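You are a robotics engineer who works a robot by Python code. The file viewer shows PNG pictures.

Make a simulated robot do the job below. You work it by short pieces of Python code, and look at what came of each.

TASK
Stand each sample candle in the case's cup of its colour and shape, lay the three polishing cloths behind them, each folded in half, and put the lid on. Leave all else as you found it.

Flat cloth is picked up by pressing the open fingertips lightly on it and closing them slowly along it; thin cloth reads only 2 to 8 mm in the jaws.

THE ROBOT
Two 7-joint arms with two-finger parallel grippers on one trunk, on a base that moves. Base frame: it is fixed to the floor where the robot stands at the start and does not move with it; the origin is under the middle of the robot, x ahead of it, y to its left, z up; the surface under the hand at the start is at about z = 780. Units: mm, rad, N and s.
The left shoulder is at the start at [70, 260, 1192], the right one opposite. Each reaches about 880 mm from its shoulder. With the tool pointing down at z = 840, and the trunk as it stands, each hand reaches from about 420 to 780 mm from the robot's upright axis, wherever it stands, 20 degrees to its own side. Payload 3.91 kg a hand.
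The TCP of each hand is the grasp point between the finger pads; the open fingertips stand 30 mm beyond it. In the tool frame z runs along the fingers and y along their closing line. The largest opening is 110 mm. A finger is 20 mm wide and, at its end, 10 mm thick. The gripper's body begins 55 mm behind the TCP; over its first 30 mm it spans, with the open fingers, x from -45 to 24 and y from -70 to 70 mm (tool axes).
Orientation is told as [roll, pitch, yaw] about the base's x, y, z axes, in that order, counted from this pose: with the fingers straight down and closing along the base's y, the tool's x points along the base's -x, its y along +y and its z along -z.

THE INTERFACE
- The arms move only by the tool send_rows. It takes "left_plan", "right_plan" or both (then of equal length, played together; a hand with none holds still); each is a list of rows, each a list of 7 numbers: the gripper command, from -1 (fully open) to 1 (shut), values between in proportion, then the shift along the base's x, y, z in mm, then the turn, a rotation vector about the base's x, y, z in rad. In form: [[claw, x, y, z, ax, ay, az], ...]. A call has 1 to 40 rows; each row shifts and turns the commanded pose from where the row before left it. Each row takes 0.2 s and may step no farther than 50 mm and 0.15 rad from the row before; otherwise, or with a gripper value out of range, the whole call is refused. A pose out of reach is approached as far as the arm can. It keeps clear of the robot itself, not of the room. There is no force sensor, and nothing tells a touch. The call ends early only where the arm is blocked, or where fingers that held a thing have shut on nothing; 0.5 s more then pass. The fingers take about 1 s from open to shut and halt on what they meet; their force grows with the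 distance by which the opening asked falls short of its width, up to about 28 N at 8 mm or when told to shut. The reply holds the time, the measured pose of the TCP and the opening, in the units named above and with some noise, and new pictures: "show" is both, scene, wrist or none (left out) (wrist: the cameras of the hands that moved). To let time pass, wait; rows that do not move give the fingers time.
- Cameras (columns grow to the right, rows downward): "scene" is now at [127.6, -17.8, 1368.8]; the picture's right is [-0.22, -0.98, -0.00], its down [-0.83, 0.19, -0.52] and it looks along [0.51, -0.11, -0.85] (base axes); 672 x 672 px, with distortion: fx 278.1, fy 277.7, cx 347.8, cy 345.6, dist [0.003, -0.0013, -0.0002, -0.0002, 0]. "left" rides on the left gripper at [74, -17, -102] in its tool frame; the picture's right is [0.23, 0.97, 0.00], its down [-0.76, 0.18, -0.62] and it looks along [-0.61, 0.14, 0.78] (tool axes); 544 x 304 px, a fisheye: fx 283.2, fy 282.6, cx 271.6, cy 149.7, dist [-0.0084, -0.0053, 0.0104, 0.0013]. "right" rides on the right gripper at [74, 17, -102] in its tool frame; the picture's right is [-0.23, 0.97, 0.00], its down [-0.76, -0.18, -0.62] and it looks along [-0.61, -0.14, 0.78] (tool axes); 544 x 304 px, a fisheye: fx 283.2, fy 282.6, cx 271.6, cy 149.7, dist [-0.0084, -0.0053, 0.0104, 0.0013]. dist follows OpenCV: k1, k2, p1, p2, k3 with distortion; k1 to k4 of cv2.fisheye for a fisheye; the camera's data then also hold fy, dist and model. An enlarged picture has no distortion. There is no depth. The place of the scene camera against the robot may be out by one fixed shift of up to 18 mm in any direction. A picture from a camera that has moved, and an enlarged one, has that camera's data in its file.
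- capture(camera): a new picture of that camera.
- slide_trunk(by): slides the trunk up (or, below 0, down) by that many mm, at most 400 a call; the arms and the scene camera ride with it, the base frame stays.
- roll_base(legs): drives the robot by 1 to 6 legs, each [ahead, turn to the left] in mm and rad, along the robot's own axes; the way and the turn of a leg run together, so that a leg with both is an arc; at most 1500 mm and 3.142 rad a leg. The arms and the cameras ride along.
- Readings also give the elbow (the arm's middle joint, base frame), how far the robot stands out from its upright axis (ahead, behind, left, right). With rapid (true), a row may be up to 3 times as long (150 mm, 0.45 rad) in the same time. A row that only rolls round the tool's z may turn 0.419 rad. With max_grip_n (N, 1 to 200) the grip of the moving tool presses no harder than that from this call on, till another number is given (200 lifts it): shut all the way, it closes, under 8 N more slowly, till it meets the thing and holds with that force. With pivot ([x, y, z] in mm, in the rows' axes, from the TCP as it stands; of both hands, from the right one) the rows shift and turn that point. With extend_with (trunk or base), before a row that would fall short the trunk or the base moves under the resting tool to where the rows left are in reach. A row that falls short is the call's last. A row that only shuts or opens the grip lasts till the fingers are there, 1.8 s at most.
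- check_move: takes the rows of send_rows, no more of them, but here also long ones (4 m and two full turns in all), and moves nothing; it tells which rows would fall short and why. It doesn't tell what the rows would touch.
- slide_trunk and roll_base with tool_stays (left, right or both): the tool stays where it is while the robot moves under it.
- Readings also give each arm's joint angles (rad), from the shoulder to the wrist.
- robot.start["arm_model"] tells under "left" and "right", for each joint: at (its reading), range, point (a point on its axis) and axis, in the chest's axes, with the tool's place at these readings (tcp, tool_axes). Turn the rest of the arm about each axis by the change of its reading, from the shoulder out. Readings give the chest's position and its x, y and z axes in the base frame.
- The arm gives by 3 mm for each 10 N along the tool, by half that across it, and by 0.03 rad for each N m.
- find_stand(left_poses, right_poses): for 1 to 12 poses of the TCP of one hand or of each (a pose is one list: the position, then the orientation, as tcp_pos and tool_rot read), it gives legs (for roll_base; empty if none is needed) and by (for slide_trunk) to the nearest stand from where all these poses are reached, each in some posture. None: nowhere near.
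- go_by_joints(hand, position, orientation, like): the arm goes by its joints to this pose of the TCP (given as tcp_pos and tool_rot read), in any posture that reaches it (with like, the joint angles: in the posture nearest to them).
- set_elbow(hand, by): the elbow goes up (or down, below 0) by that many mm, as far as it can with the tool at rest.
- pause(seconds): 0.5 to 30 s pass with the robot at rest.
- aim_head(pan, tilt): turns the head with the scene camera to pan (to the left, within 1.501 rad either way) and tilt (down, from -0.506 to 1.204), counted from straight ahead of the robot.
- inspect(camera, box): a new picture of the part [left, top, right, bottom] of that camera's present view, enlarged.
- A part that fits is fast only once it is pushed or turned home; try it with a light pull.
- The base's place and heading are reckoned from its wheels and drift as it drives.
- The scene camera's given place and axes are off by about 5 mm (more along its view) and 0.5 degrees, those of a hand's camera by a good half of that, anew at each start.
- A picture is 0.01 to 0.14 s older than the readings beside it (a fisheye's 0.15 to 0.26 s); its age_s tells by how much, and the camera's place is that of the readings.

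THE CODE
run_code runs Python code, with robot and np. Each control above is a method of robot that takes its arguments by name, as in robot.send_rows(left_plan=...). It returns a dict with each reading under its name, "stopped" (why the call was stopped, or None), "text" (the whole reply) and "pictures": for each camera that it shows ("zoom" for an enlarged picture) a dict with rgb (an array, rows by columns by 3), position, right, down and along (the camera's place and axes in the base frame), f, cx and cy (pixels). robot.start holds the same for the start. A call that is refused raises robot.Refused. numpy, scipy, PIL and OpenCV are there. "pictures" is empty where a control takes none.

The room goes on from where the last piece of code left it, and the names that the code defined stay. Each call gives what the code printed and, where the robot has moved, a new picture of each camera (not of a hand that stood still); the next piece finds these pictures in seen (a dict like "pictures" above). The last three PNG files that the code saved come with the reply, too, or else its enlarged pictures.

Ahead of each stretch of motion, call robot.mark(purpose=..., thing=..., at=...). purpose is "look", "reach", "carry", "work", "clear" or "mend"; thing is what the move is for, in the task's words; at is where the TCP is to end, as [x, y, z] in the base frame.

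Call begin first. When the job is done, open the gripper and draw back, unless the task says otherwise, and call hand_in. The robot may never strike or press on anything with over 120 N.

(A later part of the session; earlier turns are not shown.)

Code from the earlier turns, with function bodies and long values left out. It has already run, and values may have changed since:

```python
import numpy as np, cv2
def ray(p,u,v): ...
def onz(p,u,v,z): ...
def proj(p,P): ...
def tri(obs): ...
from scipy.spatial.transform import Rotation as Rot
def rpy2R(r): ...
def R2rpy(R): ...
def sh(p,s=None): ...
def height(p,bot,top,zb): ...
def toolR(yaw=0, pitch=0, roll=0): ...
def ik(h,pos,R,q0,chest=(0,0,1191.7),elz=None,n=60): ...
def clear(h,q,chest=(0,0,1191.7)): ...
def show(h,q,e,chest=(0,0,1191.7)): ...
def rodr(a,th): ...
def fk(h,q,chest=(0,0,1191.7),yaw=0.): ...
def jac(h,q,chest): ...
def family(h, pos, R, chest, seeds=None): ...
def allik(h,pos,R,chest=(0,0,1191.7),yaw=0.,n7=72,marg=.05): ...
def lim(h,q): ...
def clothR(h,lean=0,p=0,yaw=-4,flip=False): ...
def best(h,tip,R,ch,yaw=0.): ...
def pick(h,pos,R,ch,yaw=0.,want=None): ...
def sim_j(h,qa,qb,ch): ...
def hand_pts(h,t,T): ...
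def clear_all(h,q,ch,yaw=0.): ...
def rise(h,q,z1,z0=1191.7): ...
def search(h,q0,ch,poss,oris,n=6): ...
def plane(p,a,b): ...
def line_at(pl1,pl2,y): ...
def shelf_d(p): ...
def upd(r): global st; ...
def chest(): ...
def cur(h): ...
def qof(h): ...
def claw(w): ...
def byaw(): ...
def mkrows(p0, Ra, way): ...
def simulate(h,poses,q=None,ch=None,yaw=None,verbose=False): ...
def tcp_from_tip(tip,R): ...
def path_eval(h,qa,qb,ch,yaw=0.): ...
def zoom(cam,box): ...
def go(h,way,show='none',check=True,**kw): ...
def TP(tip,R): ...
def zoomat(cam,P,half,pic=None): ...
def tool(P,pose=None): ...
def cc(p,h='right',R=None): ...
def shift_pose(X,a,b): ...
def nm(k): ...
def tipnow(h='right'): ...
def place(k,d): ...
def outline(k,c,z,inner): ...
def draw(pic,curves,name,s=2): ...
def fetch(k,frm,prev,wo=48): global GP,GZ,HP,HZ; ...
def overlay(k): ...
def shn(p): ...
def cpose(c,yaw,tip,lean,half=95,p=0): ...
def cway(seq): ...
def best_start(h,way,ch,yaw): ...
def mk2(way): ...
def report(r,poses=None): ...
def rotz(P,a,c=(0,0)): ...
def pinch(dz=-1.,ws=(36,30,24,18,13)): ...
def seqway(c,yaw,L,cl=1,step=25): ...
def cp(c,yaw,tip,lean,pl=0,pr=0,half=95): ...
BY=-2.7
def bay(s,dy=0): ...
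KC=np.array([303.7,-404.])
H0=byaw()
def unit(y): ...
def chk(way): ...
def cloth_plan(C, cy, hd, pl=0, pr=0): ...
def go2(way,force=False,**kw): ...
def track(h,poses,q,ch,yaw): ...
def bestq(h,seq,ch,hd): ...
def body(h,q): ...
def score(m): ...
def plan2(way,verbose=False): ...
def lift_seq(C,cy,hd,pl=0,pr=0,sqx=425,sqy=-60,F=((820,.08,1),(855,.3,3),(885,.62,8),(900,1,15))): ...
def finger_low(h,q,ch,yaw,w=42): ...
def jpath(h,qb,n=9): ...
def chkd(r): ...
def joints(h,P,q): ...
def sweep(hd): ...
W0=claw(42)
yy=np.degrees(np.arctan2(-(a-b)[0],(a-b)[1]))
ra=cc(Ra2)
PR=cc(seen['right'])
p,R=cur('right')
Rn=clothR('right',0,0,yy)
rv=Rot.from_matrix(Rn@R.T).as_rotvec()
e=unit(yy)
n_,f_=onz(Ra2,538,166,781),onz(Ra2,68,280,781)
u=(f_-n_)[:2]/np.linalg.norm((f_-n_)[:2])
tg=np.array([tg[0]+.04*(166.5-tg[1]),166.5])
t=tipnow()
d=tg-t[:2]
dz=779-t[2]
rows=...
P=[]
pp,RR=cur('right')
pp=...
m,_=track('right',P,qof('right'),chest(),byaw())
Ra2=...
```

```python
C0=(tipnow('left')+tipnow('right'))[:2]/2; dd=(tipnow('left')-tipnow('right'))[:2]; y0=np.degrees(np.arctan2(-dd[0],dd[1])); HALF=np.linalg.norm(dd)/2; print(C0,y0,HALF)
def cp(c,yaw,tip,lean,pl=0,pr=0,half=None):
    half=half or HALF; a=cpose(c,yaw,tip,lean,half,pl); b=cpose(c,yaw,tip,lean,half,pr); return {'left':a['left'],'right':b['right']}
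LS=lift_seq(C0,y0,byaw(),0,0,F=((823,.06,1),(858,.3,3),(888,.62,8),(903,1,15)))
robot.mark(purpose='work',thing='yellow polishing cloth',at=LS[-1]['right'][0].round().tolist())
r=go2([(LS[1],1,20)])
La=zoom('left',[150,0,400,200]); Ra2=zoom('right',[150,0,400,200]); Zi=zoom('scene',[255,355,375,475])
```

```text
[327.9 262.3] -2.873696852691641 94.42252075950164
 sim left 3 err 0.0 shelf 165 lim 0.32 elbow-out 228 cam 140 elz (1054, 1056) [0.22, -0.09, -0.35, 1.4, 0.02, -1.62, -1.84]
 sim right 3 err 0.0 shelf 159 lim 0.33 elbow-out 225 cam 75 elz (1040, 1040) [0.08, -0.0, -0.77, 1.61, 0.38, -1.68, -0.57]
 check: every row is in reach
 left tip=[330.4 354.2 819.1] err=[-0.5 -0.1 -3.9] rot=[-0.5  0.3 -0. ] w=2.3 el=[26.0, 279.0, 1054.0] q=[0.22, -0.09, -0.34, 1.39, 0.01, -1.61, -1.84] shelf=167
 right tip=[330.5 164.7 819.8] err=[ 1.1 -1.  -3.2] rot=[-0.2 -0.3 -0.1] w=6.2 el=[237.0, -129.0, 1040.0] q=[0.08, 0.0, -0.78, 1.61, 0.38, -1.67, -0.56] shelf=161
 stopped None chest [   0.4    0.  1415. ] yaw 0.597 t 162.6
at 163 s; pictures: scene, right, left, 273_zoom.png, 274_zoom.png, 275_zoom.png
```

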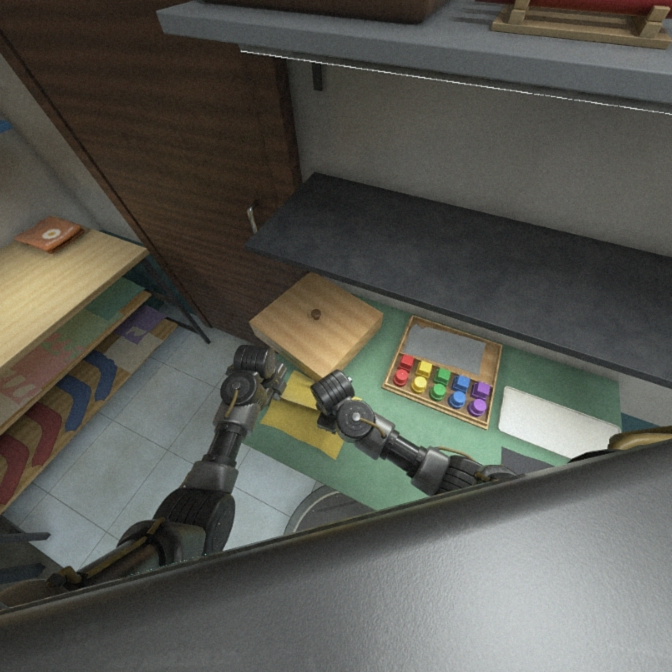

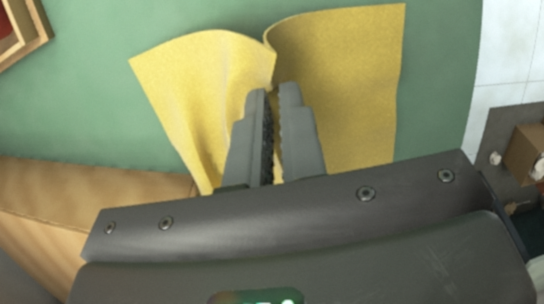

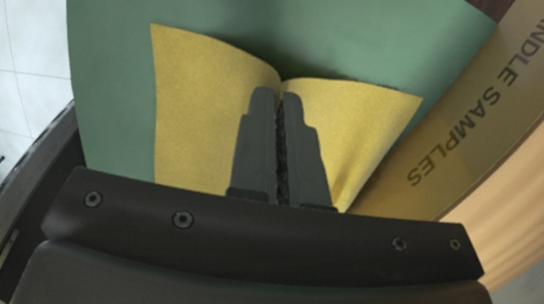

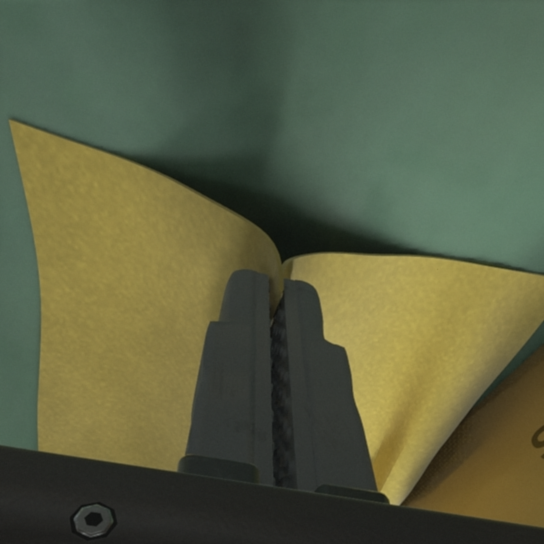

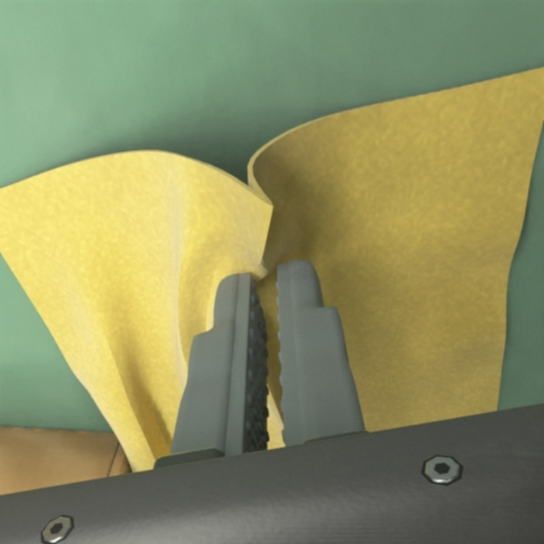

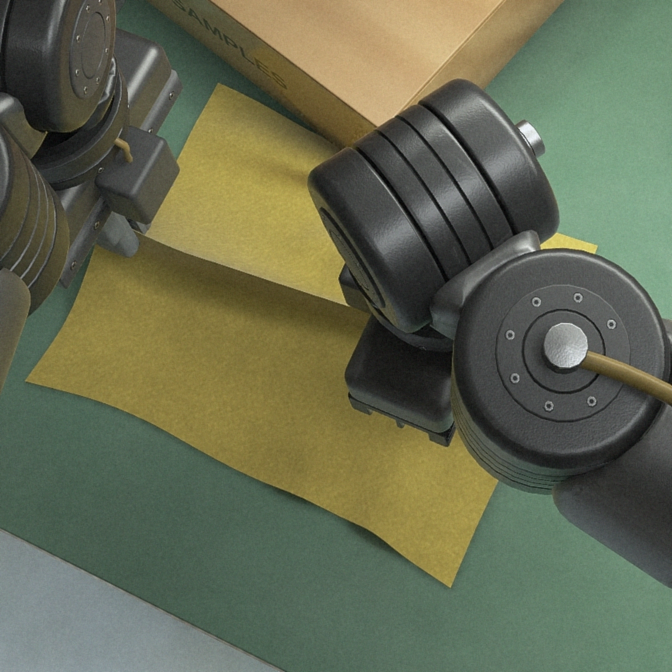

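```python
LS=lift_seq(C0,y0,byaw(),0,3,F=((823,.06,1),(858,.3,3),(888,.62,8),(903,1,15)))
r=go2([(P,1,22) for P in LS[2:]])
La=zoom('left',[100,0,450,220]); Ra2=zoom('right',[100,0,450,220]); Zi=zoom('scene',[250,320,410,480])
```

```text
sim left 8 err 0.0 shelf 160 lim 0.27 elbow-out 227 cam 90 elz (1043, 1052) [0.19, 0.15, -0.86, 1.87, 0.31, -1.72, -0.98]
 sim right 8 err 0.0 shelf 72 lim 0.25 elbow-out 246 cam 75 elz (1038, 1040) [0.05, 0.08, -0.54, 1.92, 0.13, -1.67, -1.19]
 check: every row is in reach
 left tip=[309.1 304.1 903.4] err=[0.6 0.2 0.4] rot=[ 0.2 -0.  -0.1] w=2.3 el=[-29.0, 341.0, 1050.0] q=[0.21, 0.16, -0.89, 1.87, 0.36, -1.72, -1.0] shelf=173
 right tip=[419.1 150.9 904.4] err=[-0.5 -0.1  1.4] rot=[-0.3 -0.2  0.1] w=6.2 el=[257.0, -165.0, 1039.0] q=[0.06, 0.1, -0.58, 1.92, 0.2, -1.67, -1.22] shelf=73
 stopped None chest [   0.3    0.1 1414.8] yaw 0.597 t 165.3
at 166 s; pictures: scene, right, left, 279_zoom.png, 280_zoom.png, 281_zoom.png
```

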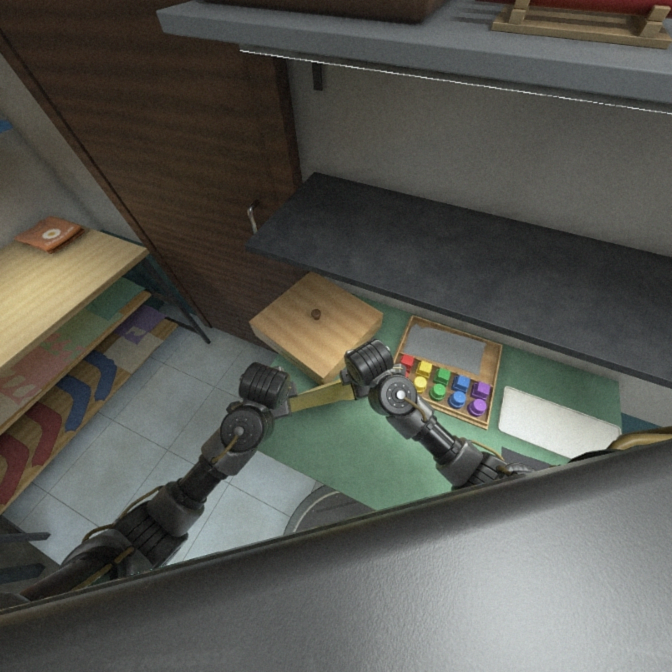

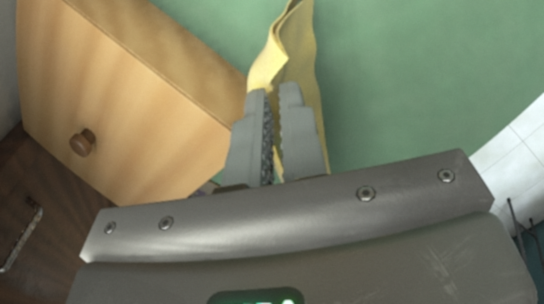

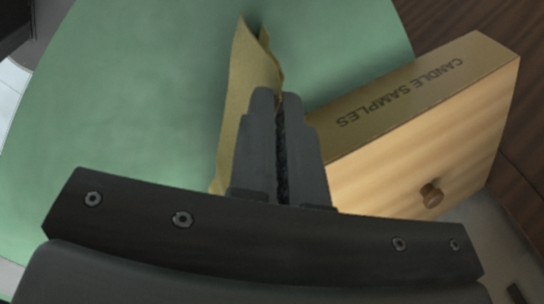

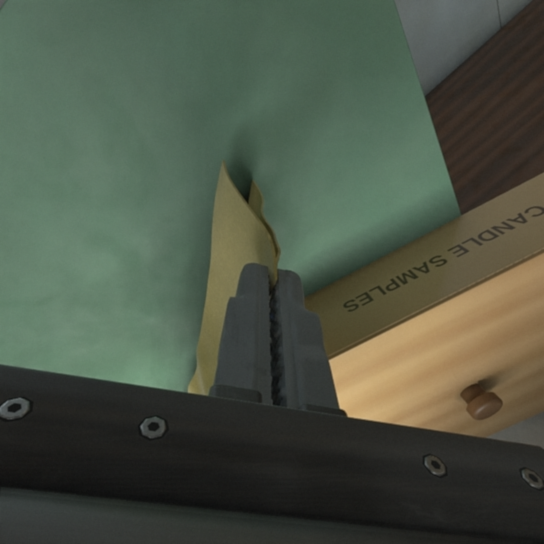

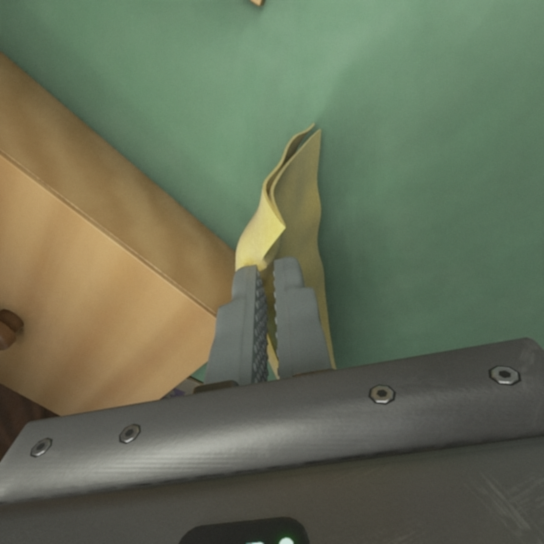

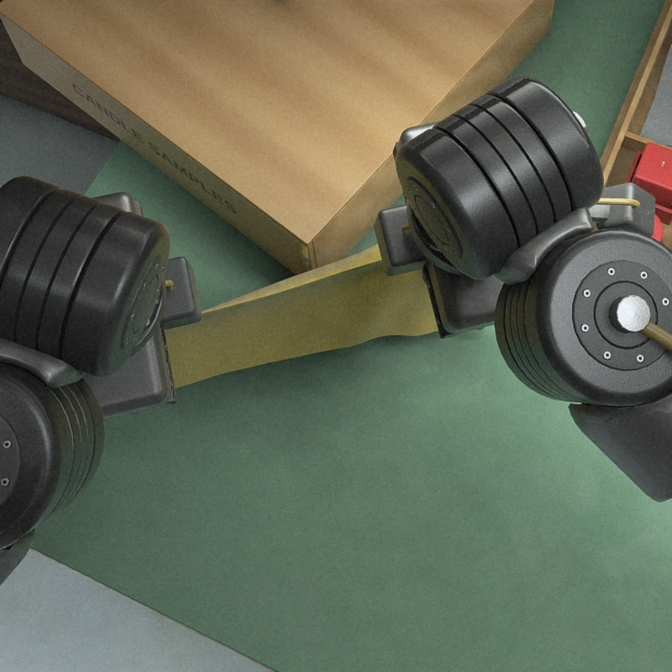

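```python
s=sweep(-.1); print(s)
robot.mark(purpose='carry',thing='yellow polishing cloth',at=[691,-190,838])
if min(v.min() for v in s.values())>20:
    chkd(robot.roll_base(legs=[[0,-.1-byaw()]]))
    La=cc(zoom('left',[280,0,544,200]),'left'); Ra2=cc(zoom('right',[0,0,264,200])); Zi=zoom('scene',[245,290,385,430])
```

```text
{'left': array([74., 13.]), 'right': array([53., 14.])}
at 166 s; pictures: none, as the robot has not moved
```

```python
chkd(robot.roll_base(legs=[[0,-.1-byaw()]]))
La=cc(zoom('left',[280,0,544,200]),'left'); Ra2=cc(zoom('right',[0,0,264,200])); Zi=zoom('scene',[245,290,385,430])
```

```text
left tip=[432.7  36.5 902.9]  w=2.3 el=[196.0, 280.0, 1050.0] q=[0.21, 0.16, -0.89, 1.86, 0.36, -1.72, -1.0] shelf=74
 right tip=[ 419.2 -151.4  904.4]  w=6.2 el=[89.9, -288.0, 1039.0] q=[0.06, 0.09, -0.56, 1.92, 0.2, -1.67, -1.23] shelf=77
 stopped None chest [   0.5    0.6 1414.8] yaw -0.097 t 168.6
at 169 s; pictures: scene, right, left, 284_zoom.png, 285_zoom.png, 286_zoom.png
```

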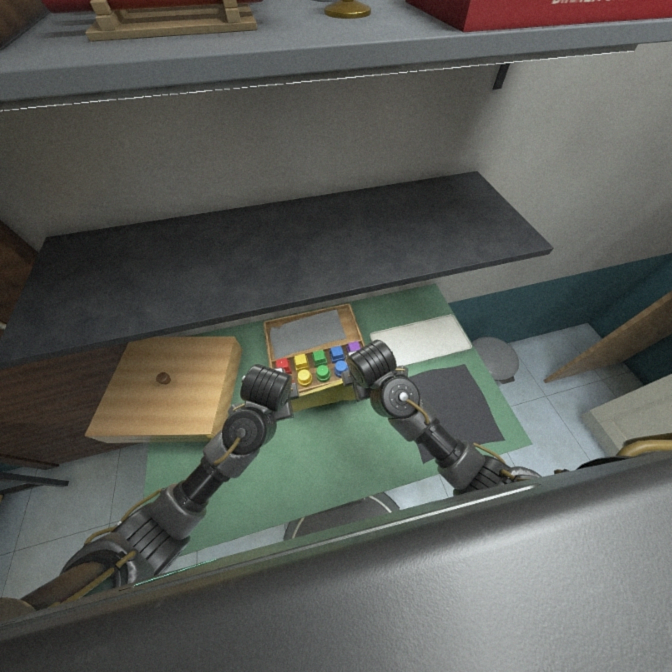

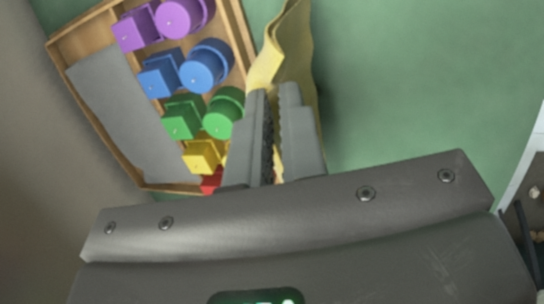

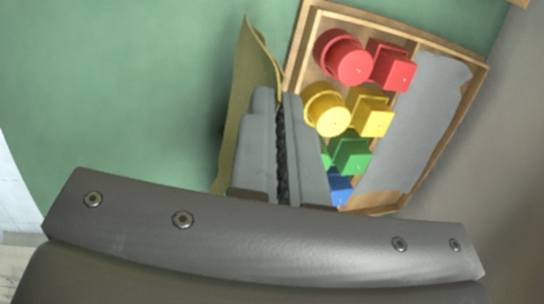

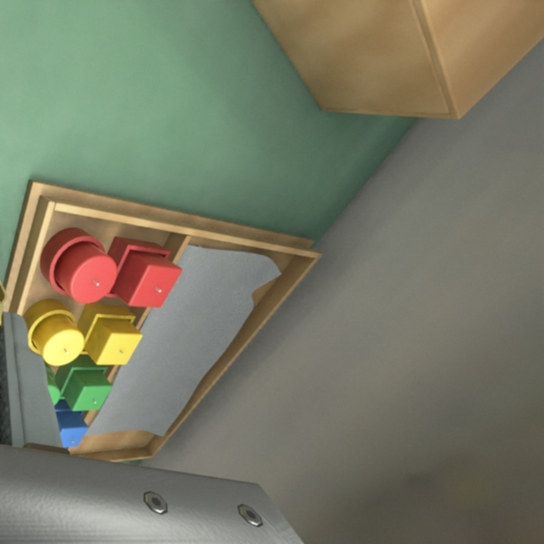

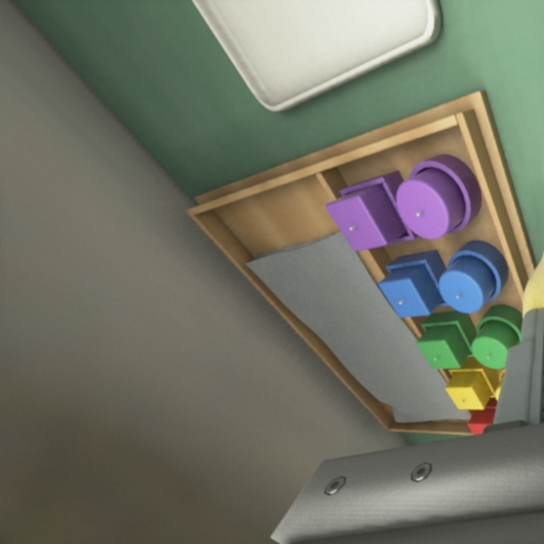

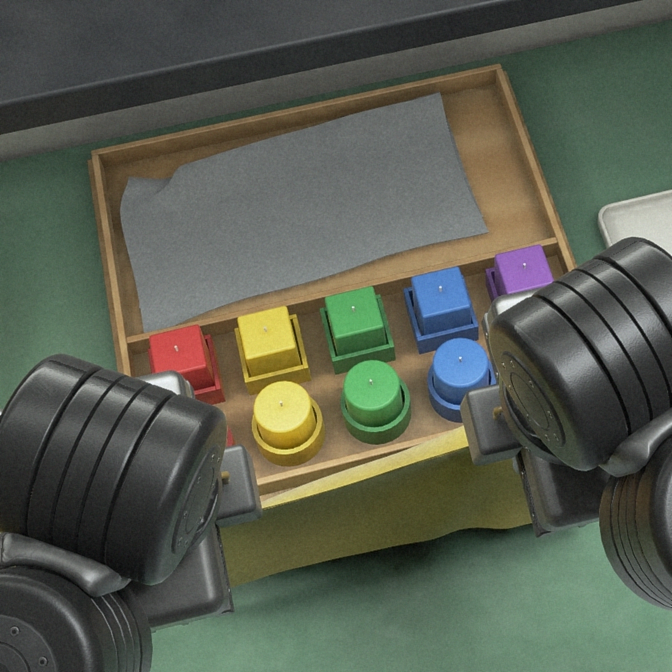

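```python
zi=shn(Zi); B4=np.array([onz(zi,*u,807) for u in [(100,156),(496,73),(551,239),(130,339)]]); print(B4,B4.mean(0))
print(onz(La,96,283,829),onz(La,156,289,829),onz(Ra2,421,213,829),onz(Ra2,355,226,829))
r=go2([(cp([490,-78],-3.2,905,33,0,2),1,25)])
chkd(robot.slide_trunk(by=-72,tool_stays='both'))
```

```text
[[ 769.4   50.5  807. ]
 [ 752.8 -247.   807. ]
 [ 599.4 -236.7  807. ]
 [ 612.8   56.7  807. ]] [683.6 -94.1 807. ]
[531.4  31.7 829. ] [586.4  29.6 829. ] [ 518.3 -199.9  829. ] [ 574.9 -203.9  829. ]
 sim left 3 err 0.0 shelf 77 lim 0.38 elbow-out 320 cam 92 elz (1057, 1085) [0.46, 0.28, -1.28, 1.76, 0.42, -1.47, -0.67]
 sim right 3 err 0.0 shelf 79 lim 0.45 elbow-out 296 cam 110 elz (1041, 1052) [0.15, 0.27, -0.76, 1.85, 0.27, -1.32, -1.08]
 check: every row is in reach
 left tip=[495.   16.1 905.1] err=[-0.4 -0.3  0. ] rot=[ 0.2 -0.1  0.2] w=2.3 el=[275.0, 311.0, 1086.0] q=[0.46, 0.28, -1.29, 1.76, 0.42, -1.47, -0.65] shelf=86
 right tip=[ 484.4 -173.1  904.5] err=[-0.4 -0.9 -0.5] rot=[ 0.1 -0.2 -0. ] w=6.2 el=[115.0, -354.0, 1052.0] q=[0.15, 0.27, -0.76, 1.85, 0.26, -1.31, -1.06] shelf=87
 stopped None chest [   0.1    0.  1414.8] yaw -0.097 t 170.5
 left tip=[495.3  15.9 906. ]  w=2.3 el=[301.0, 313.0, 1029.0] q=[0.54, 0.29, -1.26, 1.94, 0.4, -1.69, -0.66] shelf=85
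 right tip=[ 485.1 -172.9  904.8]  w=6.2 el=[140.0, -360.0, 987.0] q=[0.22, 0.28, -0.76, 2.04, 0.27, -1.54, -1.08] shelf=86
 stopped None chest [   0.4   -0.1 1342.1] yaw -0.097 t 172.3
at 172 s; pictures: scene, right, left
```

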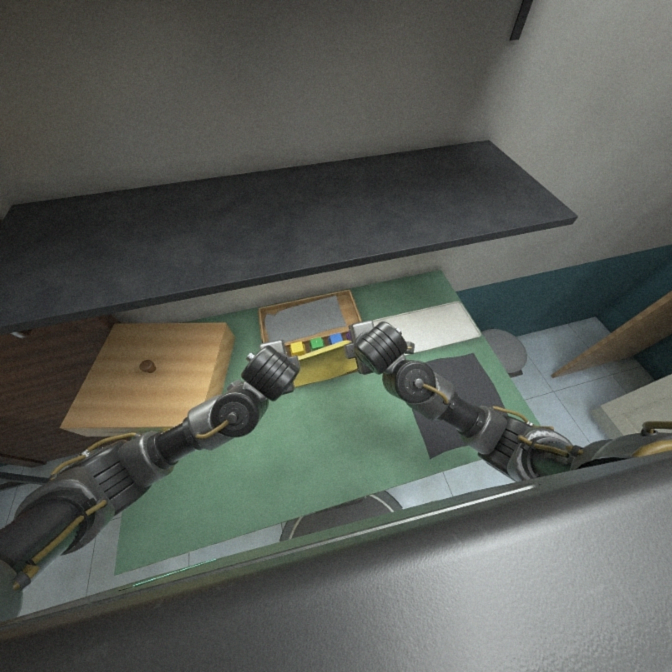

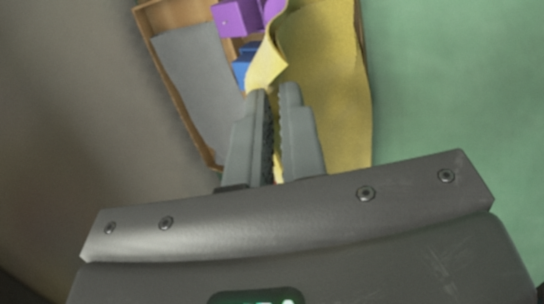

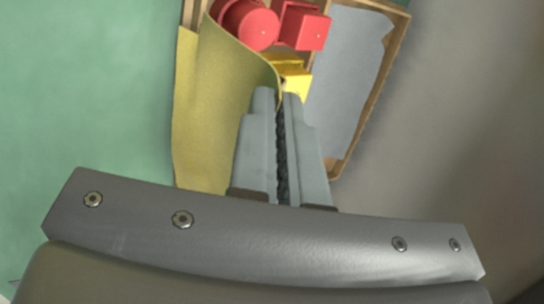

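```python
BC=np.array([684.,-95.5])
r=go2([(cp(bay(-110),BY,902,42),1,25),(cp(bay(-50),BY,874,40),1,20),(cp(bay(-5),BY,846,38),1,18),(cp(bay(28),BY,820,35),1,15)])
La=cc(zoom('left',[40,0,400,220]),'left'); Ra2=cc(zoom('right',[140,0,500,220])); Zi=zoom('scene',[240,270,400,430])
```

```text
sim left 14 err 0.0 shelf 63 lim 0.34 elbow-out 307 cam 82 elz (1029, 1065) [0.69, -0.06, -0.74, 0.86, 0.02, -0.98, -0.81]
 sim right 14 err 0.0 shelf 62 lim 0.39 elbow-out 309 cam 109 elz (989, 1049) [0.61, -0.02, -0.48, 0.95, -0.02, -0.94, -1.12]
 check: every row is in reach
 left tip=[717.2  -2.6 818.8] err=[ 0.8  0.2 -1.3] rot=[-0.5 -0.1 -0.2] w=2.3 el=[345.0, 184.0, 1066.0] q=[0.68, -0.06, -0.73, 0.86, 0.02, -0.96, -0.81] shelf=83
 right tip=[ 706.4 -190.7  820. ] err=[-1.1  0.5 -0.1] rot=[-0.3 -0.1  0.1] w=6.2 el=[285.0, -270.0, 1049.0] q=[0.61, -0.01, -0.49, 0.95, -0.02, -0.94, -1.11] shelf=95
 stopped None chest [   0.2   -0.1 1343.1] yaw -0.097 t 176.3
at 176 s; pictures: scene, right, left, 294_zoom.png, 295_zoom.png, 296_zoom.png
```

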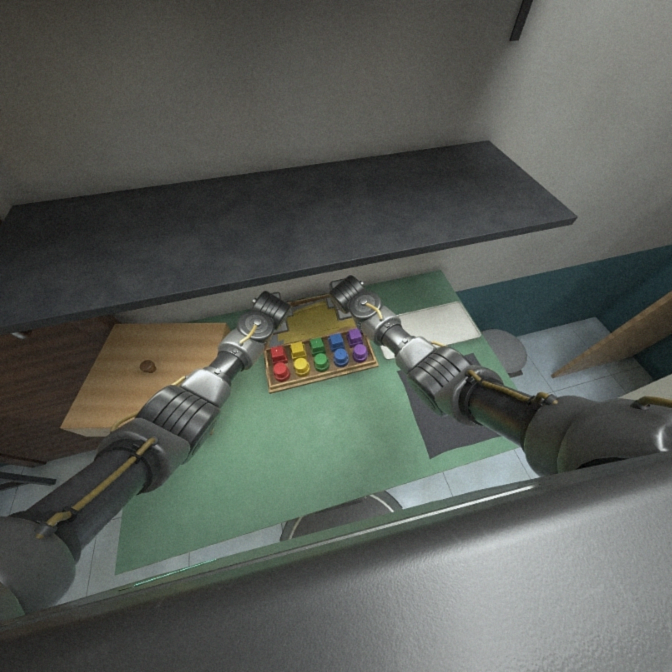

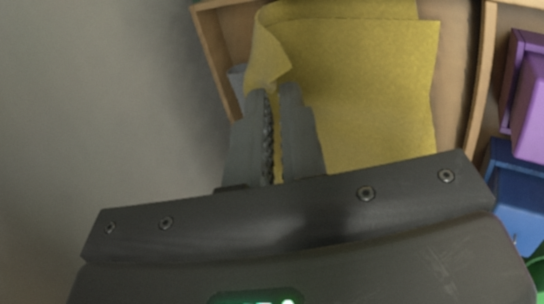

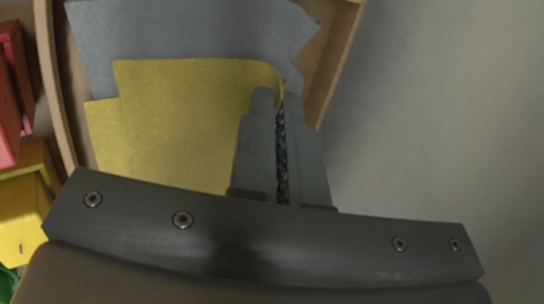

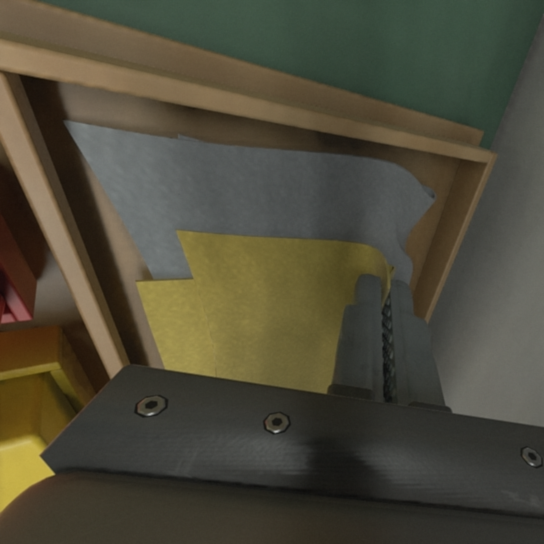

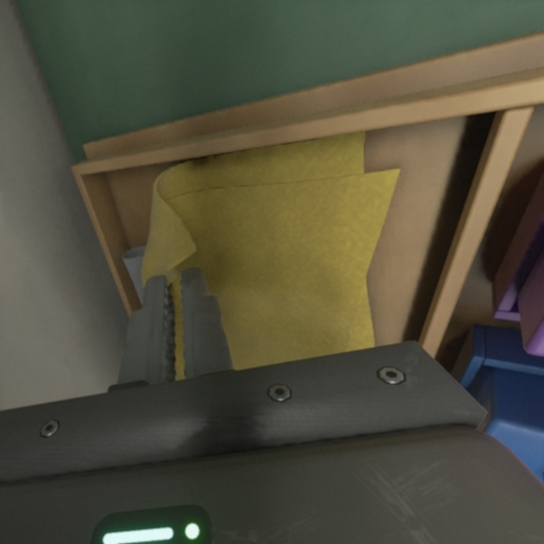

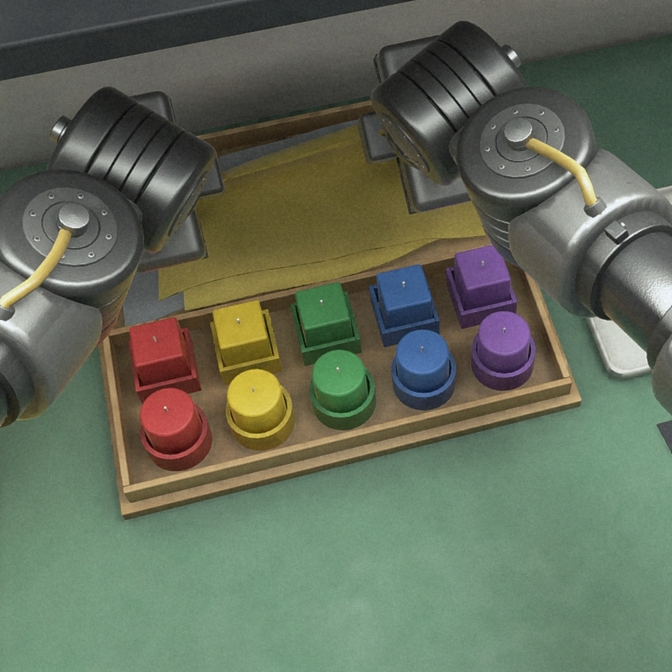

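```python
print('left top',onz(La,176,230,796),'bottom',onz(La,137,281,794),'grey',onz(La,65,121,792),'wall',onz(La,0,71,807),onz(La,494,152,807))
print('right top',onz(Ra2,400,169,793),'bottom edge',onz(Ra2,364,132,790),onz(Ra2,364,172,790),'wall inner',onz(Ra2,498,112,807),onz(Ra2,80,174,807))
print([onz(Ra2,*u,790) for u in [(208,156),(185,164)]],onz(Ra2,165,200,796))
```

```text
left top [641.3  26.7 796. ] bottom [626.3   8.4 794. ] grey [623.3  54.  792. ] wall [617.5  64.  807. ] [777.8  62.3 807. ]
right top [ 624.5 -226.9  793. ] bottom edge [ 636.  -238.7  790. ] [ 635.  -226.7  790. ] wall inner [ 606. -240.  807.] [ 761.4 -247.7  807. ]
[array([ 694.9, -241.3,  790. ]), array([ 707.6, -240.1,  790. ])] [ 719.6 -227.2  796. ]
at 176 s; pictures: none, as the robot has not moved
```

```python
r=go2([(cp(bay(28,15),BY,820,35),1,-2)])
robot.mark(purpose='clear',thing='yellow polishing cloth',at=[680,-175,891])
here={h:cur(h) for h in ('left','right')}
r=go2([(here,claw(16),-1),(cp(bay(38,15),BY,823,36),claw(32),-2),(cp(bay(52,15),BY,825,38),claw(32),-2),(cp(bay(50,15),BY,850,39),claw(32),-1),(cp(bay(10,10),BY,872,39),claw(42),-1)])
La=cc(zoom('left',[40,0,400,220]),'left'); Ra2=cc(zoom('right',[140,0,500,220])); Zi=zoom('scene',[240,270,400,430])
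```

```text
sim left 2 err 0.0 shelf 84 lim 0.36 elbow-out 309 cam 130 elz (1061, 1063) [0.67, -0.03, -0.72, 0.91, 0.01, -0.99, -0.82]
 sim right 2 err 0.0 shelf 94 lim 0.37 elbow-out 308 cam 141 elz (1051, 1052) [0.62, -0.03, -0.51, 0.93, -0.0, -0.94, -1.1]
 check: every row is in reach
 left tip=[715.7  13.3 819.9] err=[-0.6  0.8 -0.1] rot=[ 0.1  0.2 -0.2] w=2.3 el=[342.0, 198.0, 1060.0] q=[0.66, -0.03, -0.72, 0.92, 0.0, -0.99, -0.82] shelf=86
 right tip=[ 708.4 -176.4  819.6] err=[ 1.1 -0.3 -0.3] rot=[-0.1  0.4  0.2] w=6.2 el=[290.0, -261.0, 1054.0] q=[0.63, -0.04, -0.51, 0.92, -0.01, -0.94, -1.1] shelf=92
 stopped None chest [   0.5   -0.2 1343.1] yaw -0.097 t 177.7
 sim left 7 err 0.0 shelf 71 lim 0.35 elbow-out 313 cam 120 elz (1046, 1074) [0.62, 0.05, -0.79, 1.21, 0.09, -1.15, -0.82]
 sim right 7 err 0.0 shelf 72 lim 0.35 elbow-out 308 cam 132 elz (1031, 1066) [0.54, 0.04, -0.54, 1.25, 0.03, -1.09, -1.1]
 check: every row is in reach
 left tip=[697.6   8.1 872.2] err=[-0.8 -0.4  0.3] rot=[0.1 0.2 0.4] w=42.5 el=[331.0, 224.0, 1047.0] q=[0.62, 0.04, -0.8, 1.21, 0.09, -1.16, -0.81] shelf=71
 right tip=[ 689.4 -180.4  871.9] err=[-0.2 -0.1 -0.1] rot=[ 0.2 -0.1 -0.2] w=42.1 el=[259.0, -282.0, 1030.0] q=[0.53, 0.03, -0.52, 1.25, 0.05, -1.09, -1.13] shelf=72
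 stopped None chest [   0.6   -0.  1342.7] yaw -0.097 t 180.5
at 180 s; pictures: scene, right, left, 302_zoom.png, 303_zoom.png, 304_zoom.png
```

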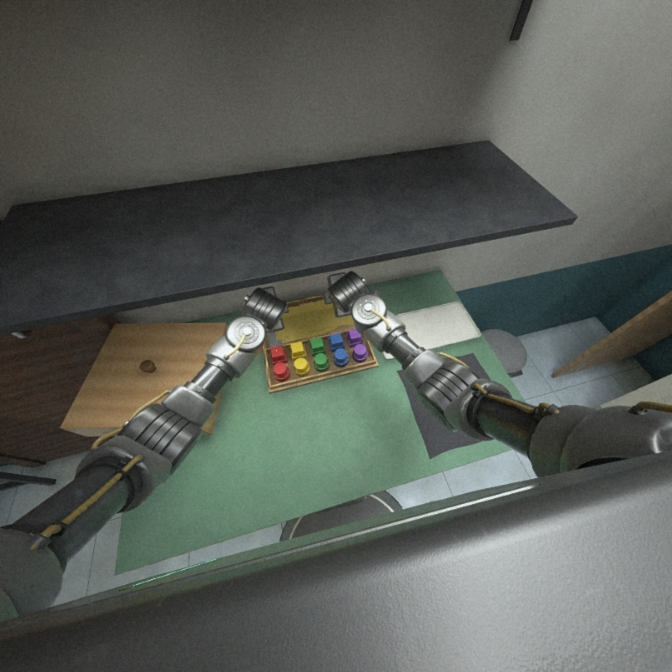

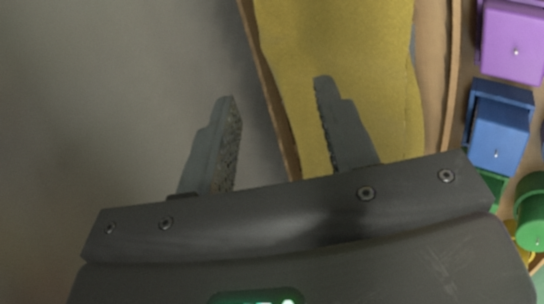

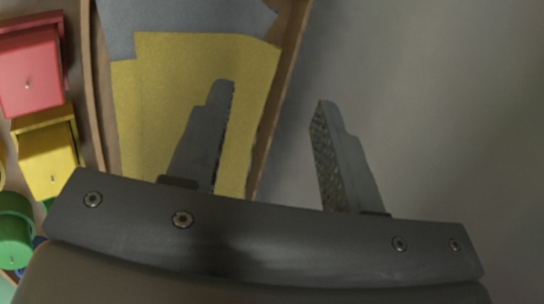

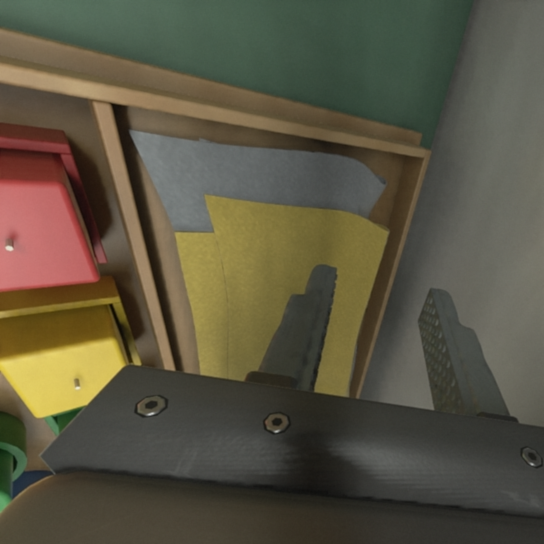

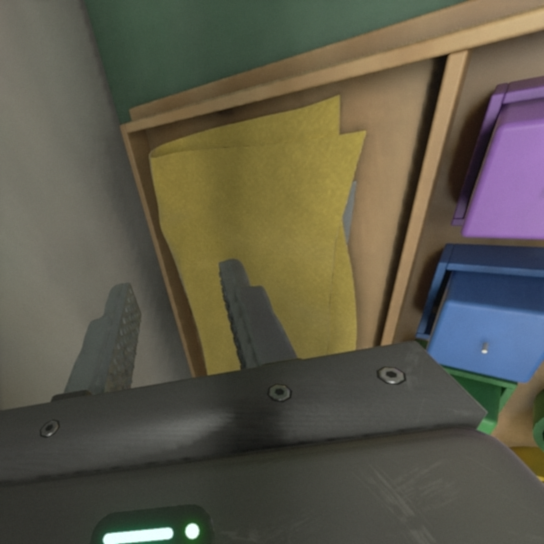

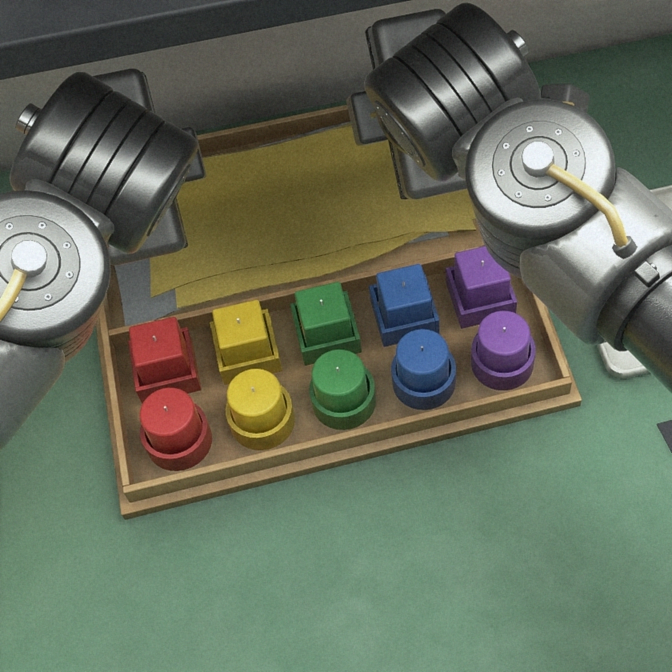

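```python
print('left top',onz(La,205,195,796),'bottom',onz(La,175,233,794),'fold',onz(La,390,231,798)); print('right top',onz(Ra2,367,130,793),'bottom',onz(Ra2,340,96,790),'fold',onz(Ra2,150,155,794))
HALF=95
for cz in (1343,1385):
  for hd in (-.55,-.7):
    seq=lift_seq(KC,-4,hd,0,0,sqx=450,sqy=-80,F=((823,.06,1),(858,.3,3),(888,.62,8),(903,1,18)))
    for h in ('left','right'): print(cz,hd,h,bestq(h,seq,(0,0,cz),hd))
```

```text
left top [645.2  32.  796. ] bottom [629.9  14.1 794. ] fold [767.8   7.1 798. ]
right top [ 630.6 -221.2  793. ] bottom [ 642.9 -235.5  790. ] fold [ 759.4 -231.4  794. ]
1343 -0.55 left (-42, (np.float64(0.0), np.float64(0.05), 158, 54), [0.34, -0.32, -0.74, 1.15, 0.02, -1.61, -0.31], [0.21, 0.0, -0.62, 1.95, -0.21, -1.88, -0.73])
1343 -0.55 right (-15, (np.float64(0.0), np.float64(0.05), 276, 93), [0.28, 0.01, -0.02, 1.43, 0.14, -1.71, -2.17], [0.2, 0.16, -0.62, 2.04, 0.23, -1.86, -1.18])
1343 -0.7 left (-39, (np.float64(0.0), np.float64(0.03), 187, 55), [0.29, -0.22, -0.73, 1.3, 0.34, -1.67, -0.52], [0.29, 0.09, -0.8, 1.96, 0.13, -1.88, -0.86])
1343 -0.7 right (-9, (np.float64(0.0), np.float64(0.07), 245, 90), [0.39, -0.05, -0.11, 1.26, -0.12, -1.65, -1.97], [0.15, 0.09, -0.5, 2.04, 0.03, -1.86, -1.12])
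1385 -0.55 left (-35, (np.float64(0.0), np.float64(0.1), 165, 59), [0.38, -0.32, -0.72, 0.97, -0.21, -1.46, -0.1], [0.17, -0.02, -0.51, 1.85, -0.53, -1.76, -0.51])
1385 -0.55 right (24, (np.float64(0.0), np.float64(0.18), 267, 104), [0.28, 0.0, 0.0, 1.29, 0.12, -1.57, -2.17], [0.17, 0.17, -0.67, 1.95, 0.33, -1.73, -1.24])
1385 -0.7 left (-18, (np.float64(0.0), np.float64(0.16), 182, 62), [0.28, -0.23, -0.65, 1.17, 0.06, -1.53, -0.31], [0.2, 0.05, -0.67, 1.86, -0.2, -1.75, -0.68])
1385 -0.7 right (30, (np.float64(0.0), np.float64(0.2), 245, 99), [0.4, -0.05, -0.13, 1.11, -0.1, -1.51, -1.97], [0.13, 0.13, -0.57, 1.95, 0.13, -1.72, -1.15])
at 180 s; pictures: none, as the robot has not moved
```

```python
for cz in (1415,):
  for hd in (-.8,-.9,-1.0):
    for pl_ in (0,4):
        seq=lift_seq(KC,-4,hd,pl_,0,sqx=450,sqy=-70,F=((823,.08,1),(858,.33,3),(888,.66,8),(903,1,17)))
        print(cz,hd,pl_,'left',bestq('left',seq,(0,0,cz),hd))
    print('    right',bestq('right',seq,(0,0,cz),hd))
```

```text
1415 -0.8 0 left (-3, (np.float64(0.0), np.float64(0.24), 197, 69), [0.25, -0.18, -0.58, 1.16, 0.08, -1.47, -0.31], [0.18, 0.07, -0.65, 1.8, -0.21, -1.67, -0.68])
1415 -0.8 4 left (6, (np.float64(0.0), np.float64(0.27), 206, 70), [0.22, -0.13, -0.56, 1.22, -0.17, -1.41, -0.1], [0.11, -0.01, -0.43, 1.81, -0.54, -1.63, -0.58])
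    right (42, (np.float64(0.0), np.float64(0.26), 242, 116), [0.51, -0.15, -0.2, 0.8, 0.12, -1.33, -2.17], [0.18, 0.17, -0.77, 1.84, 0.59, -1.66, -1.4])
1415 -0.9 0 left (7, (np.float64(0.0), np.float64(0.23), 207, 72), [0.19, -0.15, -0.54, 1.26, 0.33, -1.49, -0.52], [0.2, 0.11, -0.76, 1.8, 0.08, -1.67, -0.85])
1415 -0.9 4 left (14, (np.float64(0.0), np.float64(0.28), 214, 73), [0.15, -0.11, -0.49, 1.33, 0.07, -1.44, -0.31], [0.12, 0.03, -0.53, 1.82, -0.26, -1.62, -0.76])
    right (33, (np.float64(0.0), np.float64(0.23), 233, 106), [0.64, -0.2, -0.3, 0.55, -0.08, -1.21, -1.97], [0.14, 0.14, -0.64, 1.86, 0.27, -1.65, -1.21])
1415 -1.0 0 left (19, (np.float64(0.0), np.float64(0.22), 219, 75), [0.14, -0.12, -0.49, 1.33, 0.59, -1.5, -0.72], [0.24, 0.13, -0.87, 1.8, 0.36, -1.67, -1.02])
1415 -1.0 4 left (22, (np.float64(0.0), np.float64(0.28), 222, 76), [0.09, -0.09, -0.43, 1.41, 0.31, -1.46, -0.52], [0.13, 0.06, -0.62, 1.83, 0.02, -1.62, -0.93])
    right None
at 180 s; pictures: none, as the robot has not moved
```

```python
RET=rotz(cp([445,-70],-4,872,24,4,0),byaw()-H0); QRET={}
for h,j5 in (('left',.15),('right',.25)):
    Q=[q for q in allik(h,*RET[h],chest(),byaw(),n7=80) if q[1]<1.5 and q[5]<-1.1]
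    QRET[h]=min(Q,key=lambda q:abs(q[4]-j5)); print(h,QRET[h].round(2).tolist()); jpath(h,QRET[h],7)
way=[(cp([570,-80],-3,878,35,2,0),claw(42),42),(RET,claw(42),42)]
_,_,ok=plan2(way); print(ok)
```

```text
left [0.21, 0.2, -0.84, 1.98, 0.12, -1.65, -0.8]
   0.00 low [673.2  -1.5 853.5] shelf 71 body [323. 119.]
   0.17 low [636.1  17.8 847.8] shelf 72 body [318. 113.]
   0.33 low [596.4  18.6 844.7] shelf 71 body [315. 108.]
   0.50 low [554.9  21.  844.1] shelf 70 body [313. 102.]
   0.67 low [512.2  25.1 846.3] shelf 75 body [313.  97.]
   0.83 low [468.4  31.  851.1] shelf 88 body [314.  91.]
   1.00 low [424.1  38.9 858.8] shelf 106 body [318.  86.]
right [0.19, 0.27, -0.81, 2.02, 0.27, -1.67, -1.03]
   0.00 low [ 665.4 -189.3  852.9] shelf 72 body [310. 133.]
   0.17 low [ 633.8 -171.4  852.2] shelf 69 body [312. 127.]
   0.33 low [ 597.1 -170.3  851.7] shelf 66 body [315. 121.]
   0.50 low [ 556.4 -166.8  851.7] shelf 64 body [319. 115.]
   0.67 low [ 511.7 -161.8  852.6] shelf 70 body [326. 108.]
   0.83 low [ 463.3 -156.1  855. ] shelf 85 body [334. 102.]
   1.00 low [ 411.6 -150.7  859.5] shelf 108 body [343.  95.]
 sim left 6 err 0.0 shelf 62 lim 0.35 elbow-out 320 cam 86 elz (980, 1030) [0.22, 0.2, -0.86, 1.98, 0.15, -1.65, -0.81]
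 sim right 6 err 0.0 shelf 62 lim 0.34 elbow-out 307 cam 94 elz (981, 1012) [0.18, 0.26, -0.78, 2.02, 0.21, -1.66, -1.0]
 check: every row is in reach
True
at 180 s; pictures: scene
```

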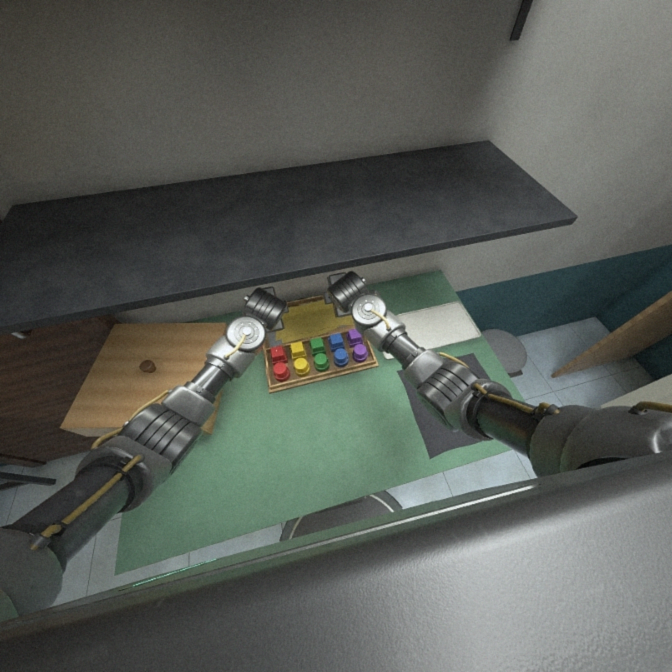

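```python
robot.mark(purpose='reach',thing='dark polishing cloth',at=[294,-499,809])
r=go2(way)
Zk=shn(zoom('scene',[245,280,385,420]))
chkd(robot.slide_trunk(by=72))
s=sweep(-.93); print(s)
if min(v[0] for v in s.values())>25:
    chkd(robot.roll_base(legs=[[0,-.93-byaw()]]))
```

```text
sim left 6 err 0.0 shelf 62 lim 0.35 elbow-out 320 cam 86 elz (980, 1030) [0.22, 0.2, -0.86, 1.98, 0.15, -1.65, -0.81]
 sim right 6 err 0.0 shelf 62 lim 0.34 elbow-out 307 cam 94 elz (981, 1012) [0.18, 0.26, -0.78, 2.02, 0.21, -1.66, -1.0]
 check: every row is in reach
 left tip=[451.9  26.6 872.5] err=[ 0.2 -0.2  0.4] rot=[-0.1 -0.5 -0.3] w=42.5 el=[202.0, 298.0, 981.0] q=[0.22, 0.21, -0.88, 1.98, 0.18, -1.65, -0.83] shelf=107
 right tip=[ 438.9 -163.3  872.3] err=[-0.3 -0.6  0.3] rot=[-0.  -0.1  0. ] w=42.1 el=[122.0, -347.0, 980.0] q=[0.17, 0.25, -0.75, 2.02, 0.17, -1.66, -0.98] shelf=109
 stopped None chest [  -0.2   -0.1 1342.6] yaw -0.097 t 182.5
 left tip=[452.   26.6 943.9]  w=42.5 el=[202.0, 298.0, 1054.0] q=[0.22, 0.21, -0.88, 1.98, 0.18, -1.65, -0.83] shelf=65
 right tip=[ 439.3 -163.3  944.2]  w=42.1 el=[124.0, -349.0, 1053.0] q=[0.18, 0.26, -0.77, 2.02, 0.19, -1.66, -0.99] shelf=68
 stopped None chest [   0.5   -0.1 1414.9] yaw -0.097 t 184.0
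{'left': array([ 65., 123.]), 'right': array([ 68., 123.])}
 left tip=[ 317.3 -323.   943.6]  w=42.5 el=[358.0, 44.0, 1054.0] q=[0.22, 0.21, -0.87, 1.98, 0.18, -1.65, -0.83] shelf=94
 right tip=[ 165.5 -438.   943.9]  w=42.1 el=[-182.0, -322.0, 1053.0] q=[0.18, 0.26, -0.77, 2.02, 0.19, -1.66, -0.99] shelf=263
 stopped None chest [   0.9    0.3 1414.9] yaw -0.952 t 186.7
at 187 s; pictures: scene, right, left, 310_zoom.png
```

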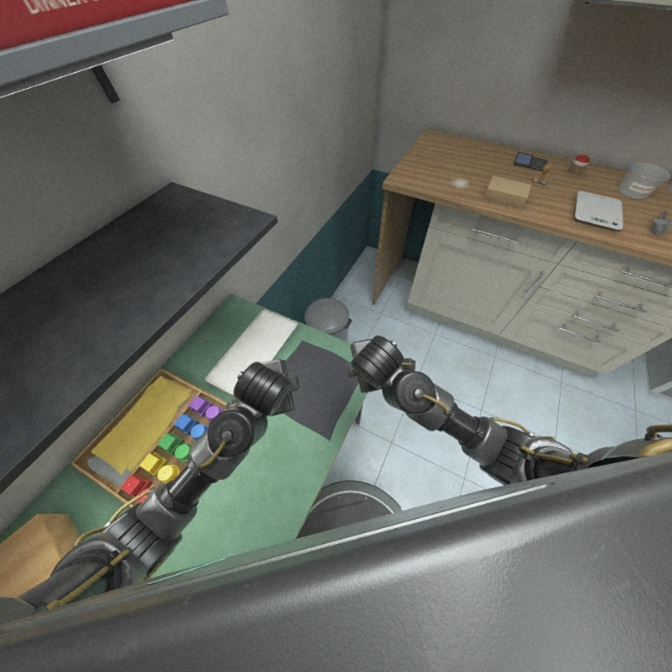

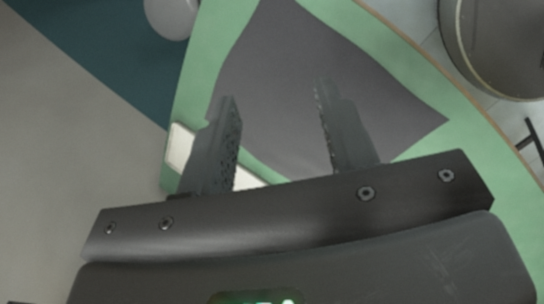

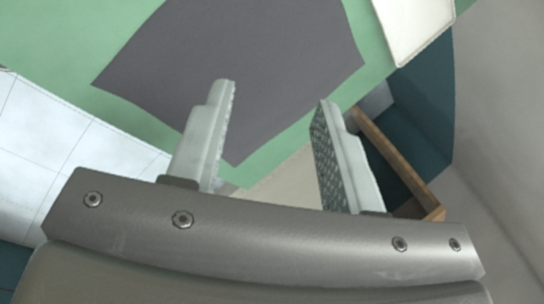

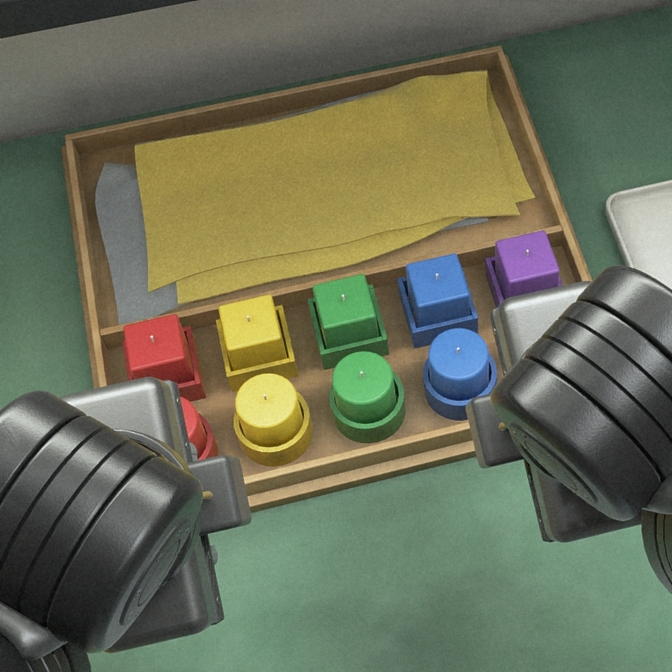

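```python
PL,PR=cc(seen['left'],'left'),cc(seen['right'])
print([onz(PL,*u,781) for u in [(90,84),(234,167),(365,64)]],[onz(PR,*u,781) for u in [(448,120),(205,118)]],[onz(shn(seen['scene']),*u,781) for u in [(331,440),(301,341)]])
way=[(cp(KC+[-14,6],-16,885,8,4,0),W0,30),(cp(KC+[-4,0],-5,822,1,3,0),W0,30)]
_,_,ok=plan2(way+[(cp(KC+[-4,0],-4,779,0,2,0),W0,30)]); print(ok)
```

```text
[array([ 186. , -270.4,  781. ]), array([ 168.3, -516.5,  781. ]), array([ 417.2, -540.4,  781. ])] [array([ 182.6, -275.3,  781. ]), array([ 408.6, -540.4,  781. ])] [array([ 172.8, -278.1,  781. ]), array([ 406.2, -540. ,  781. ])]
 sim left 11 err 0.0 shelf 97 lim 0.25 elbow-out 201 cam 66 elz (1045, 1053) [0.14, -0.13, -0.5, 1.33, 0.41, -1.47, -0.58]
 sim right 11 err 0.0 shelf 163 lim 0.15 elbow-out 223 cam 107 elz (1045, 1160) [0.72, -0.25, -0.33, 0.37, -0.08, -1.13, -1.97]
 check: every row is in reach
False
at 187 s; pictures: scene
```

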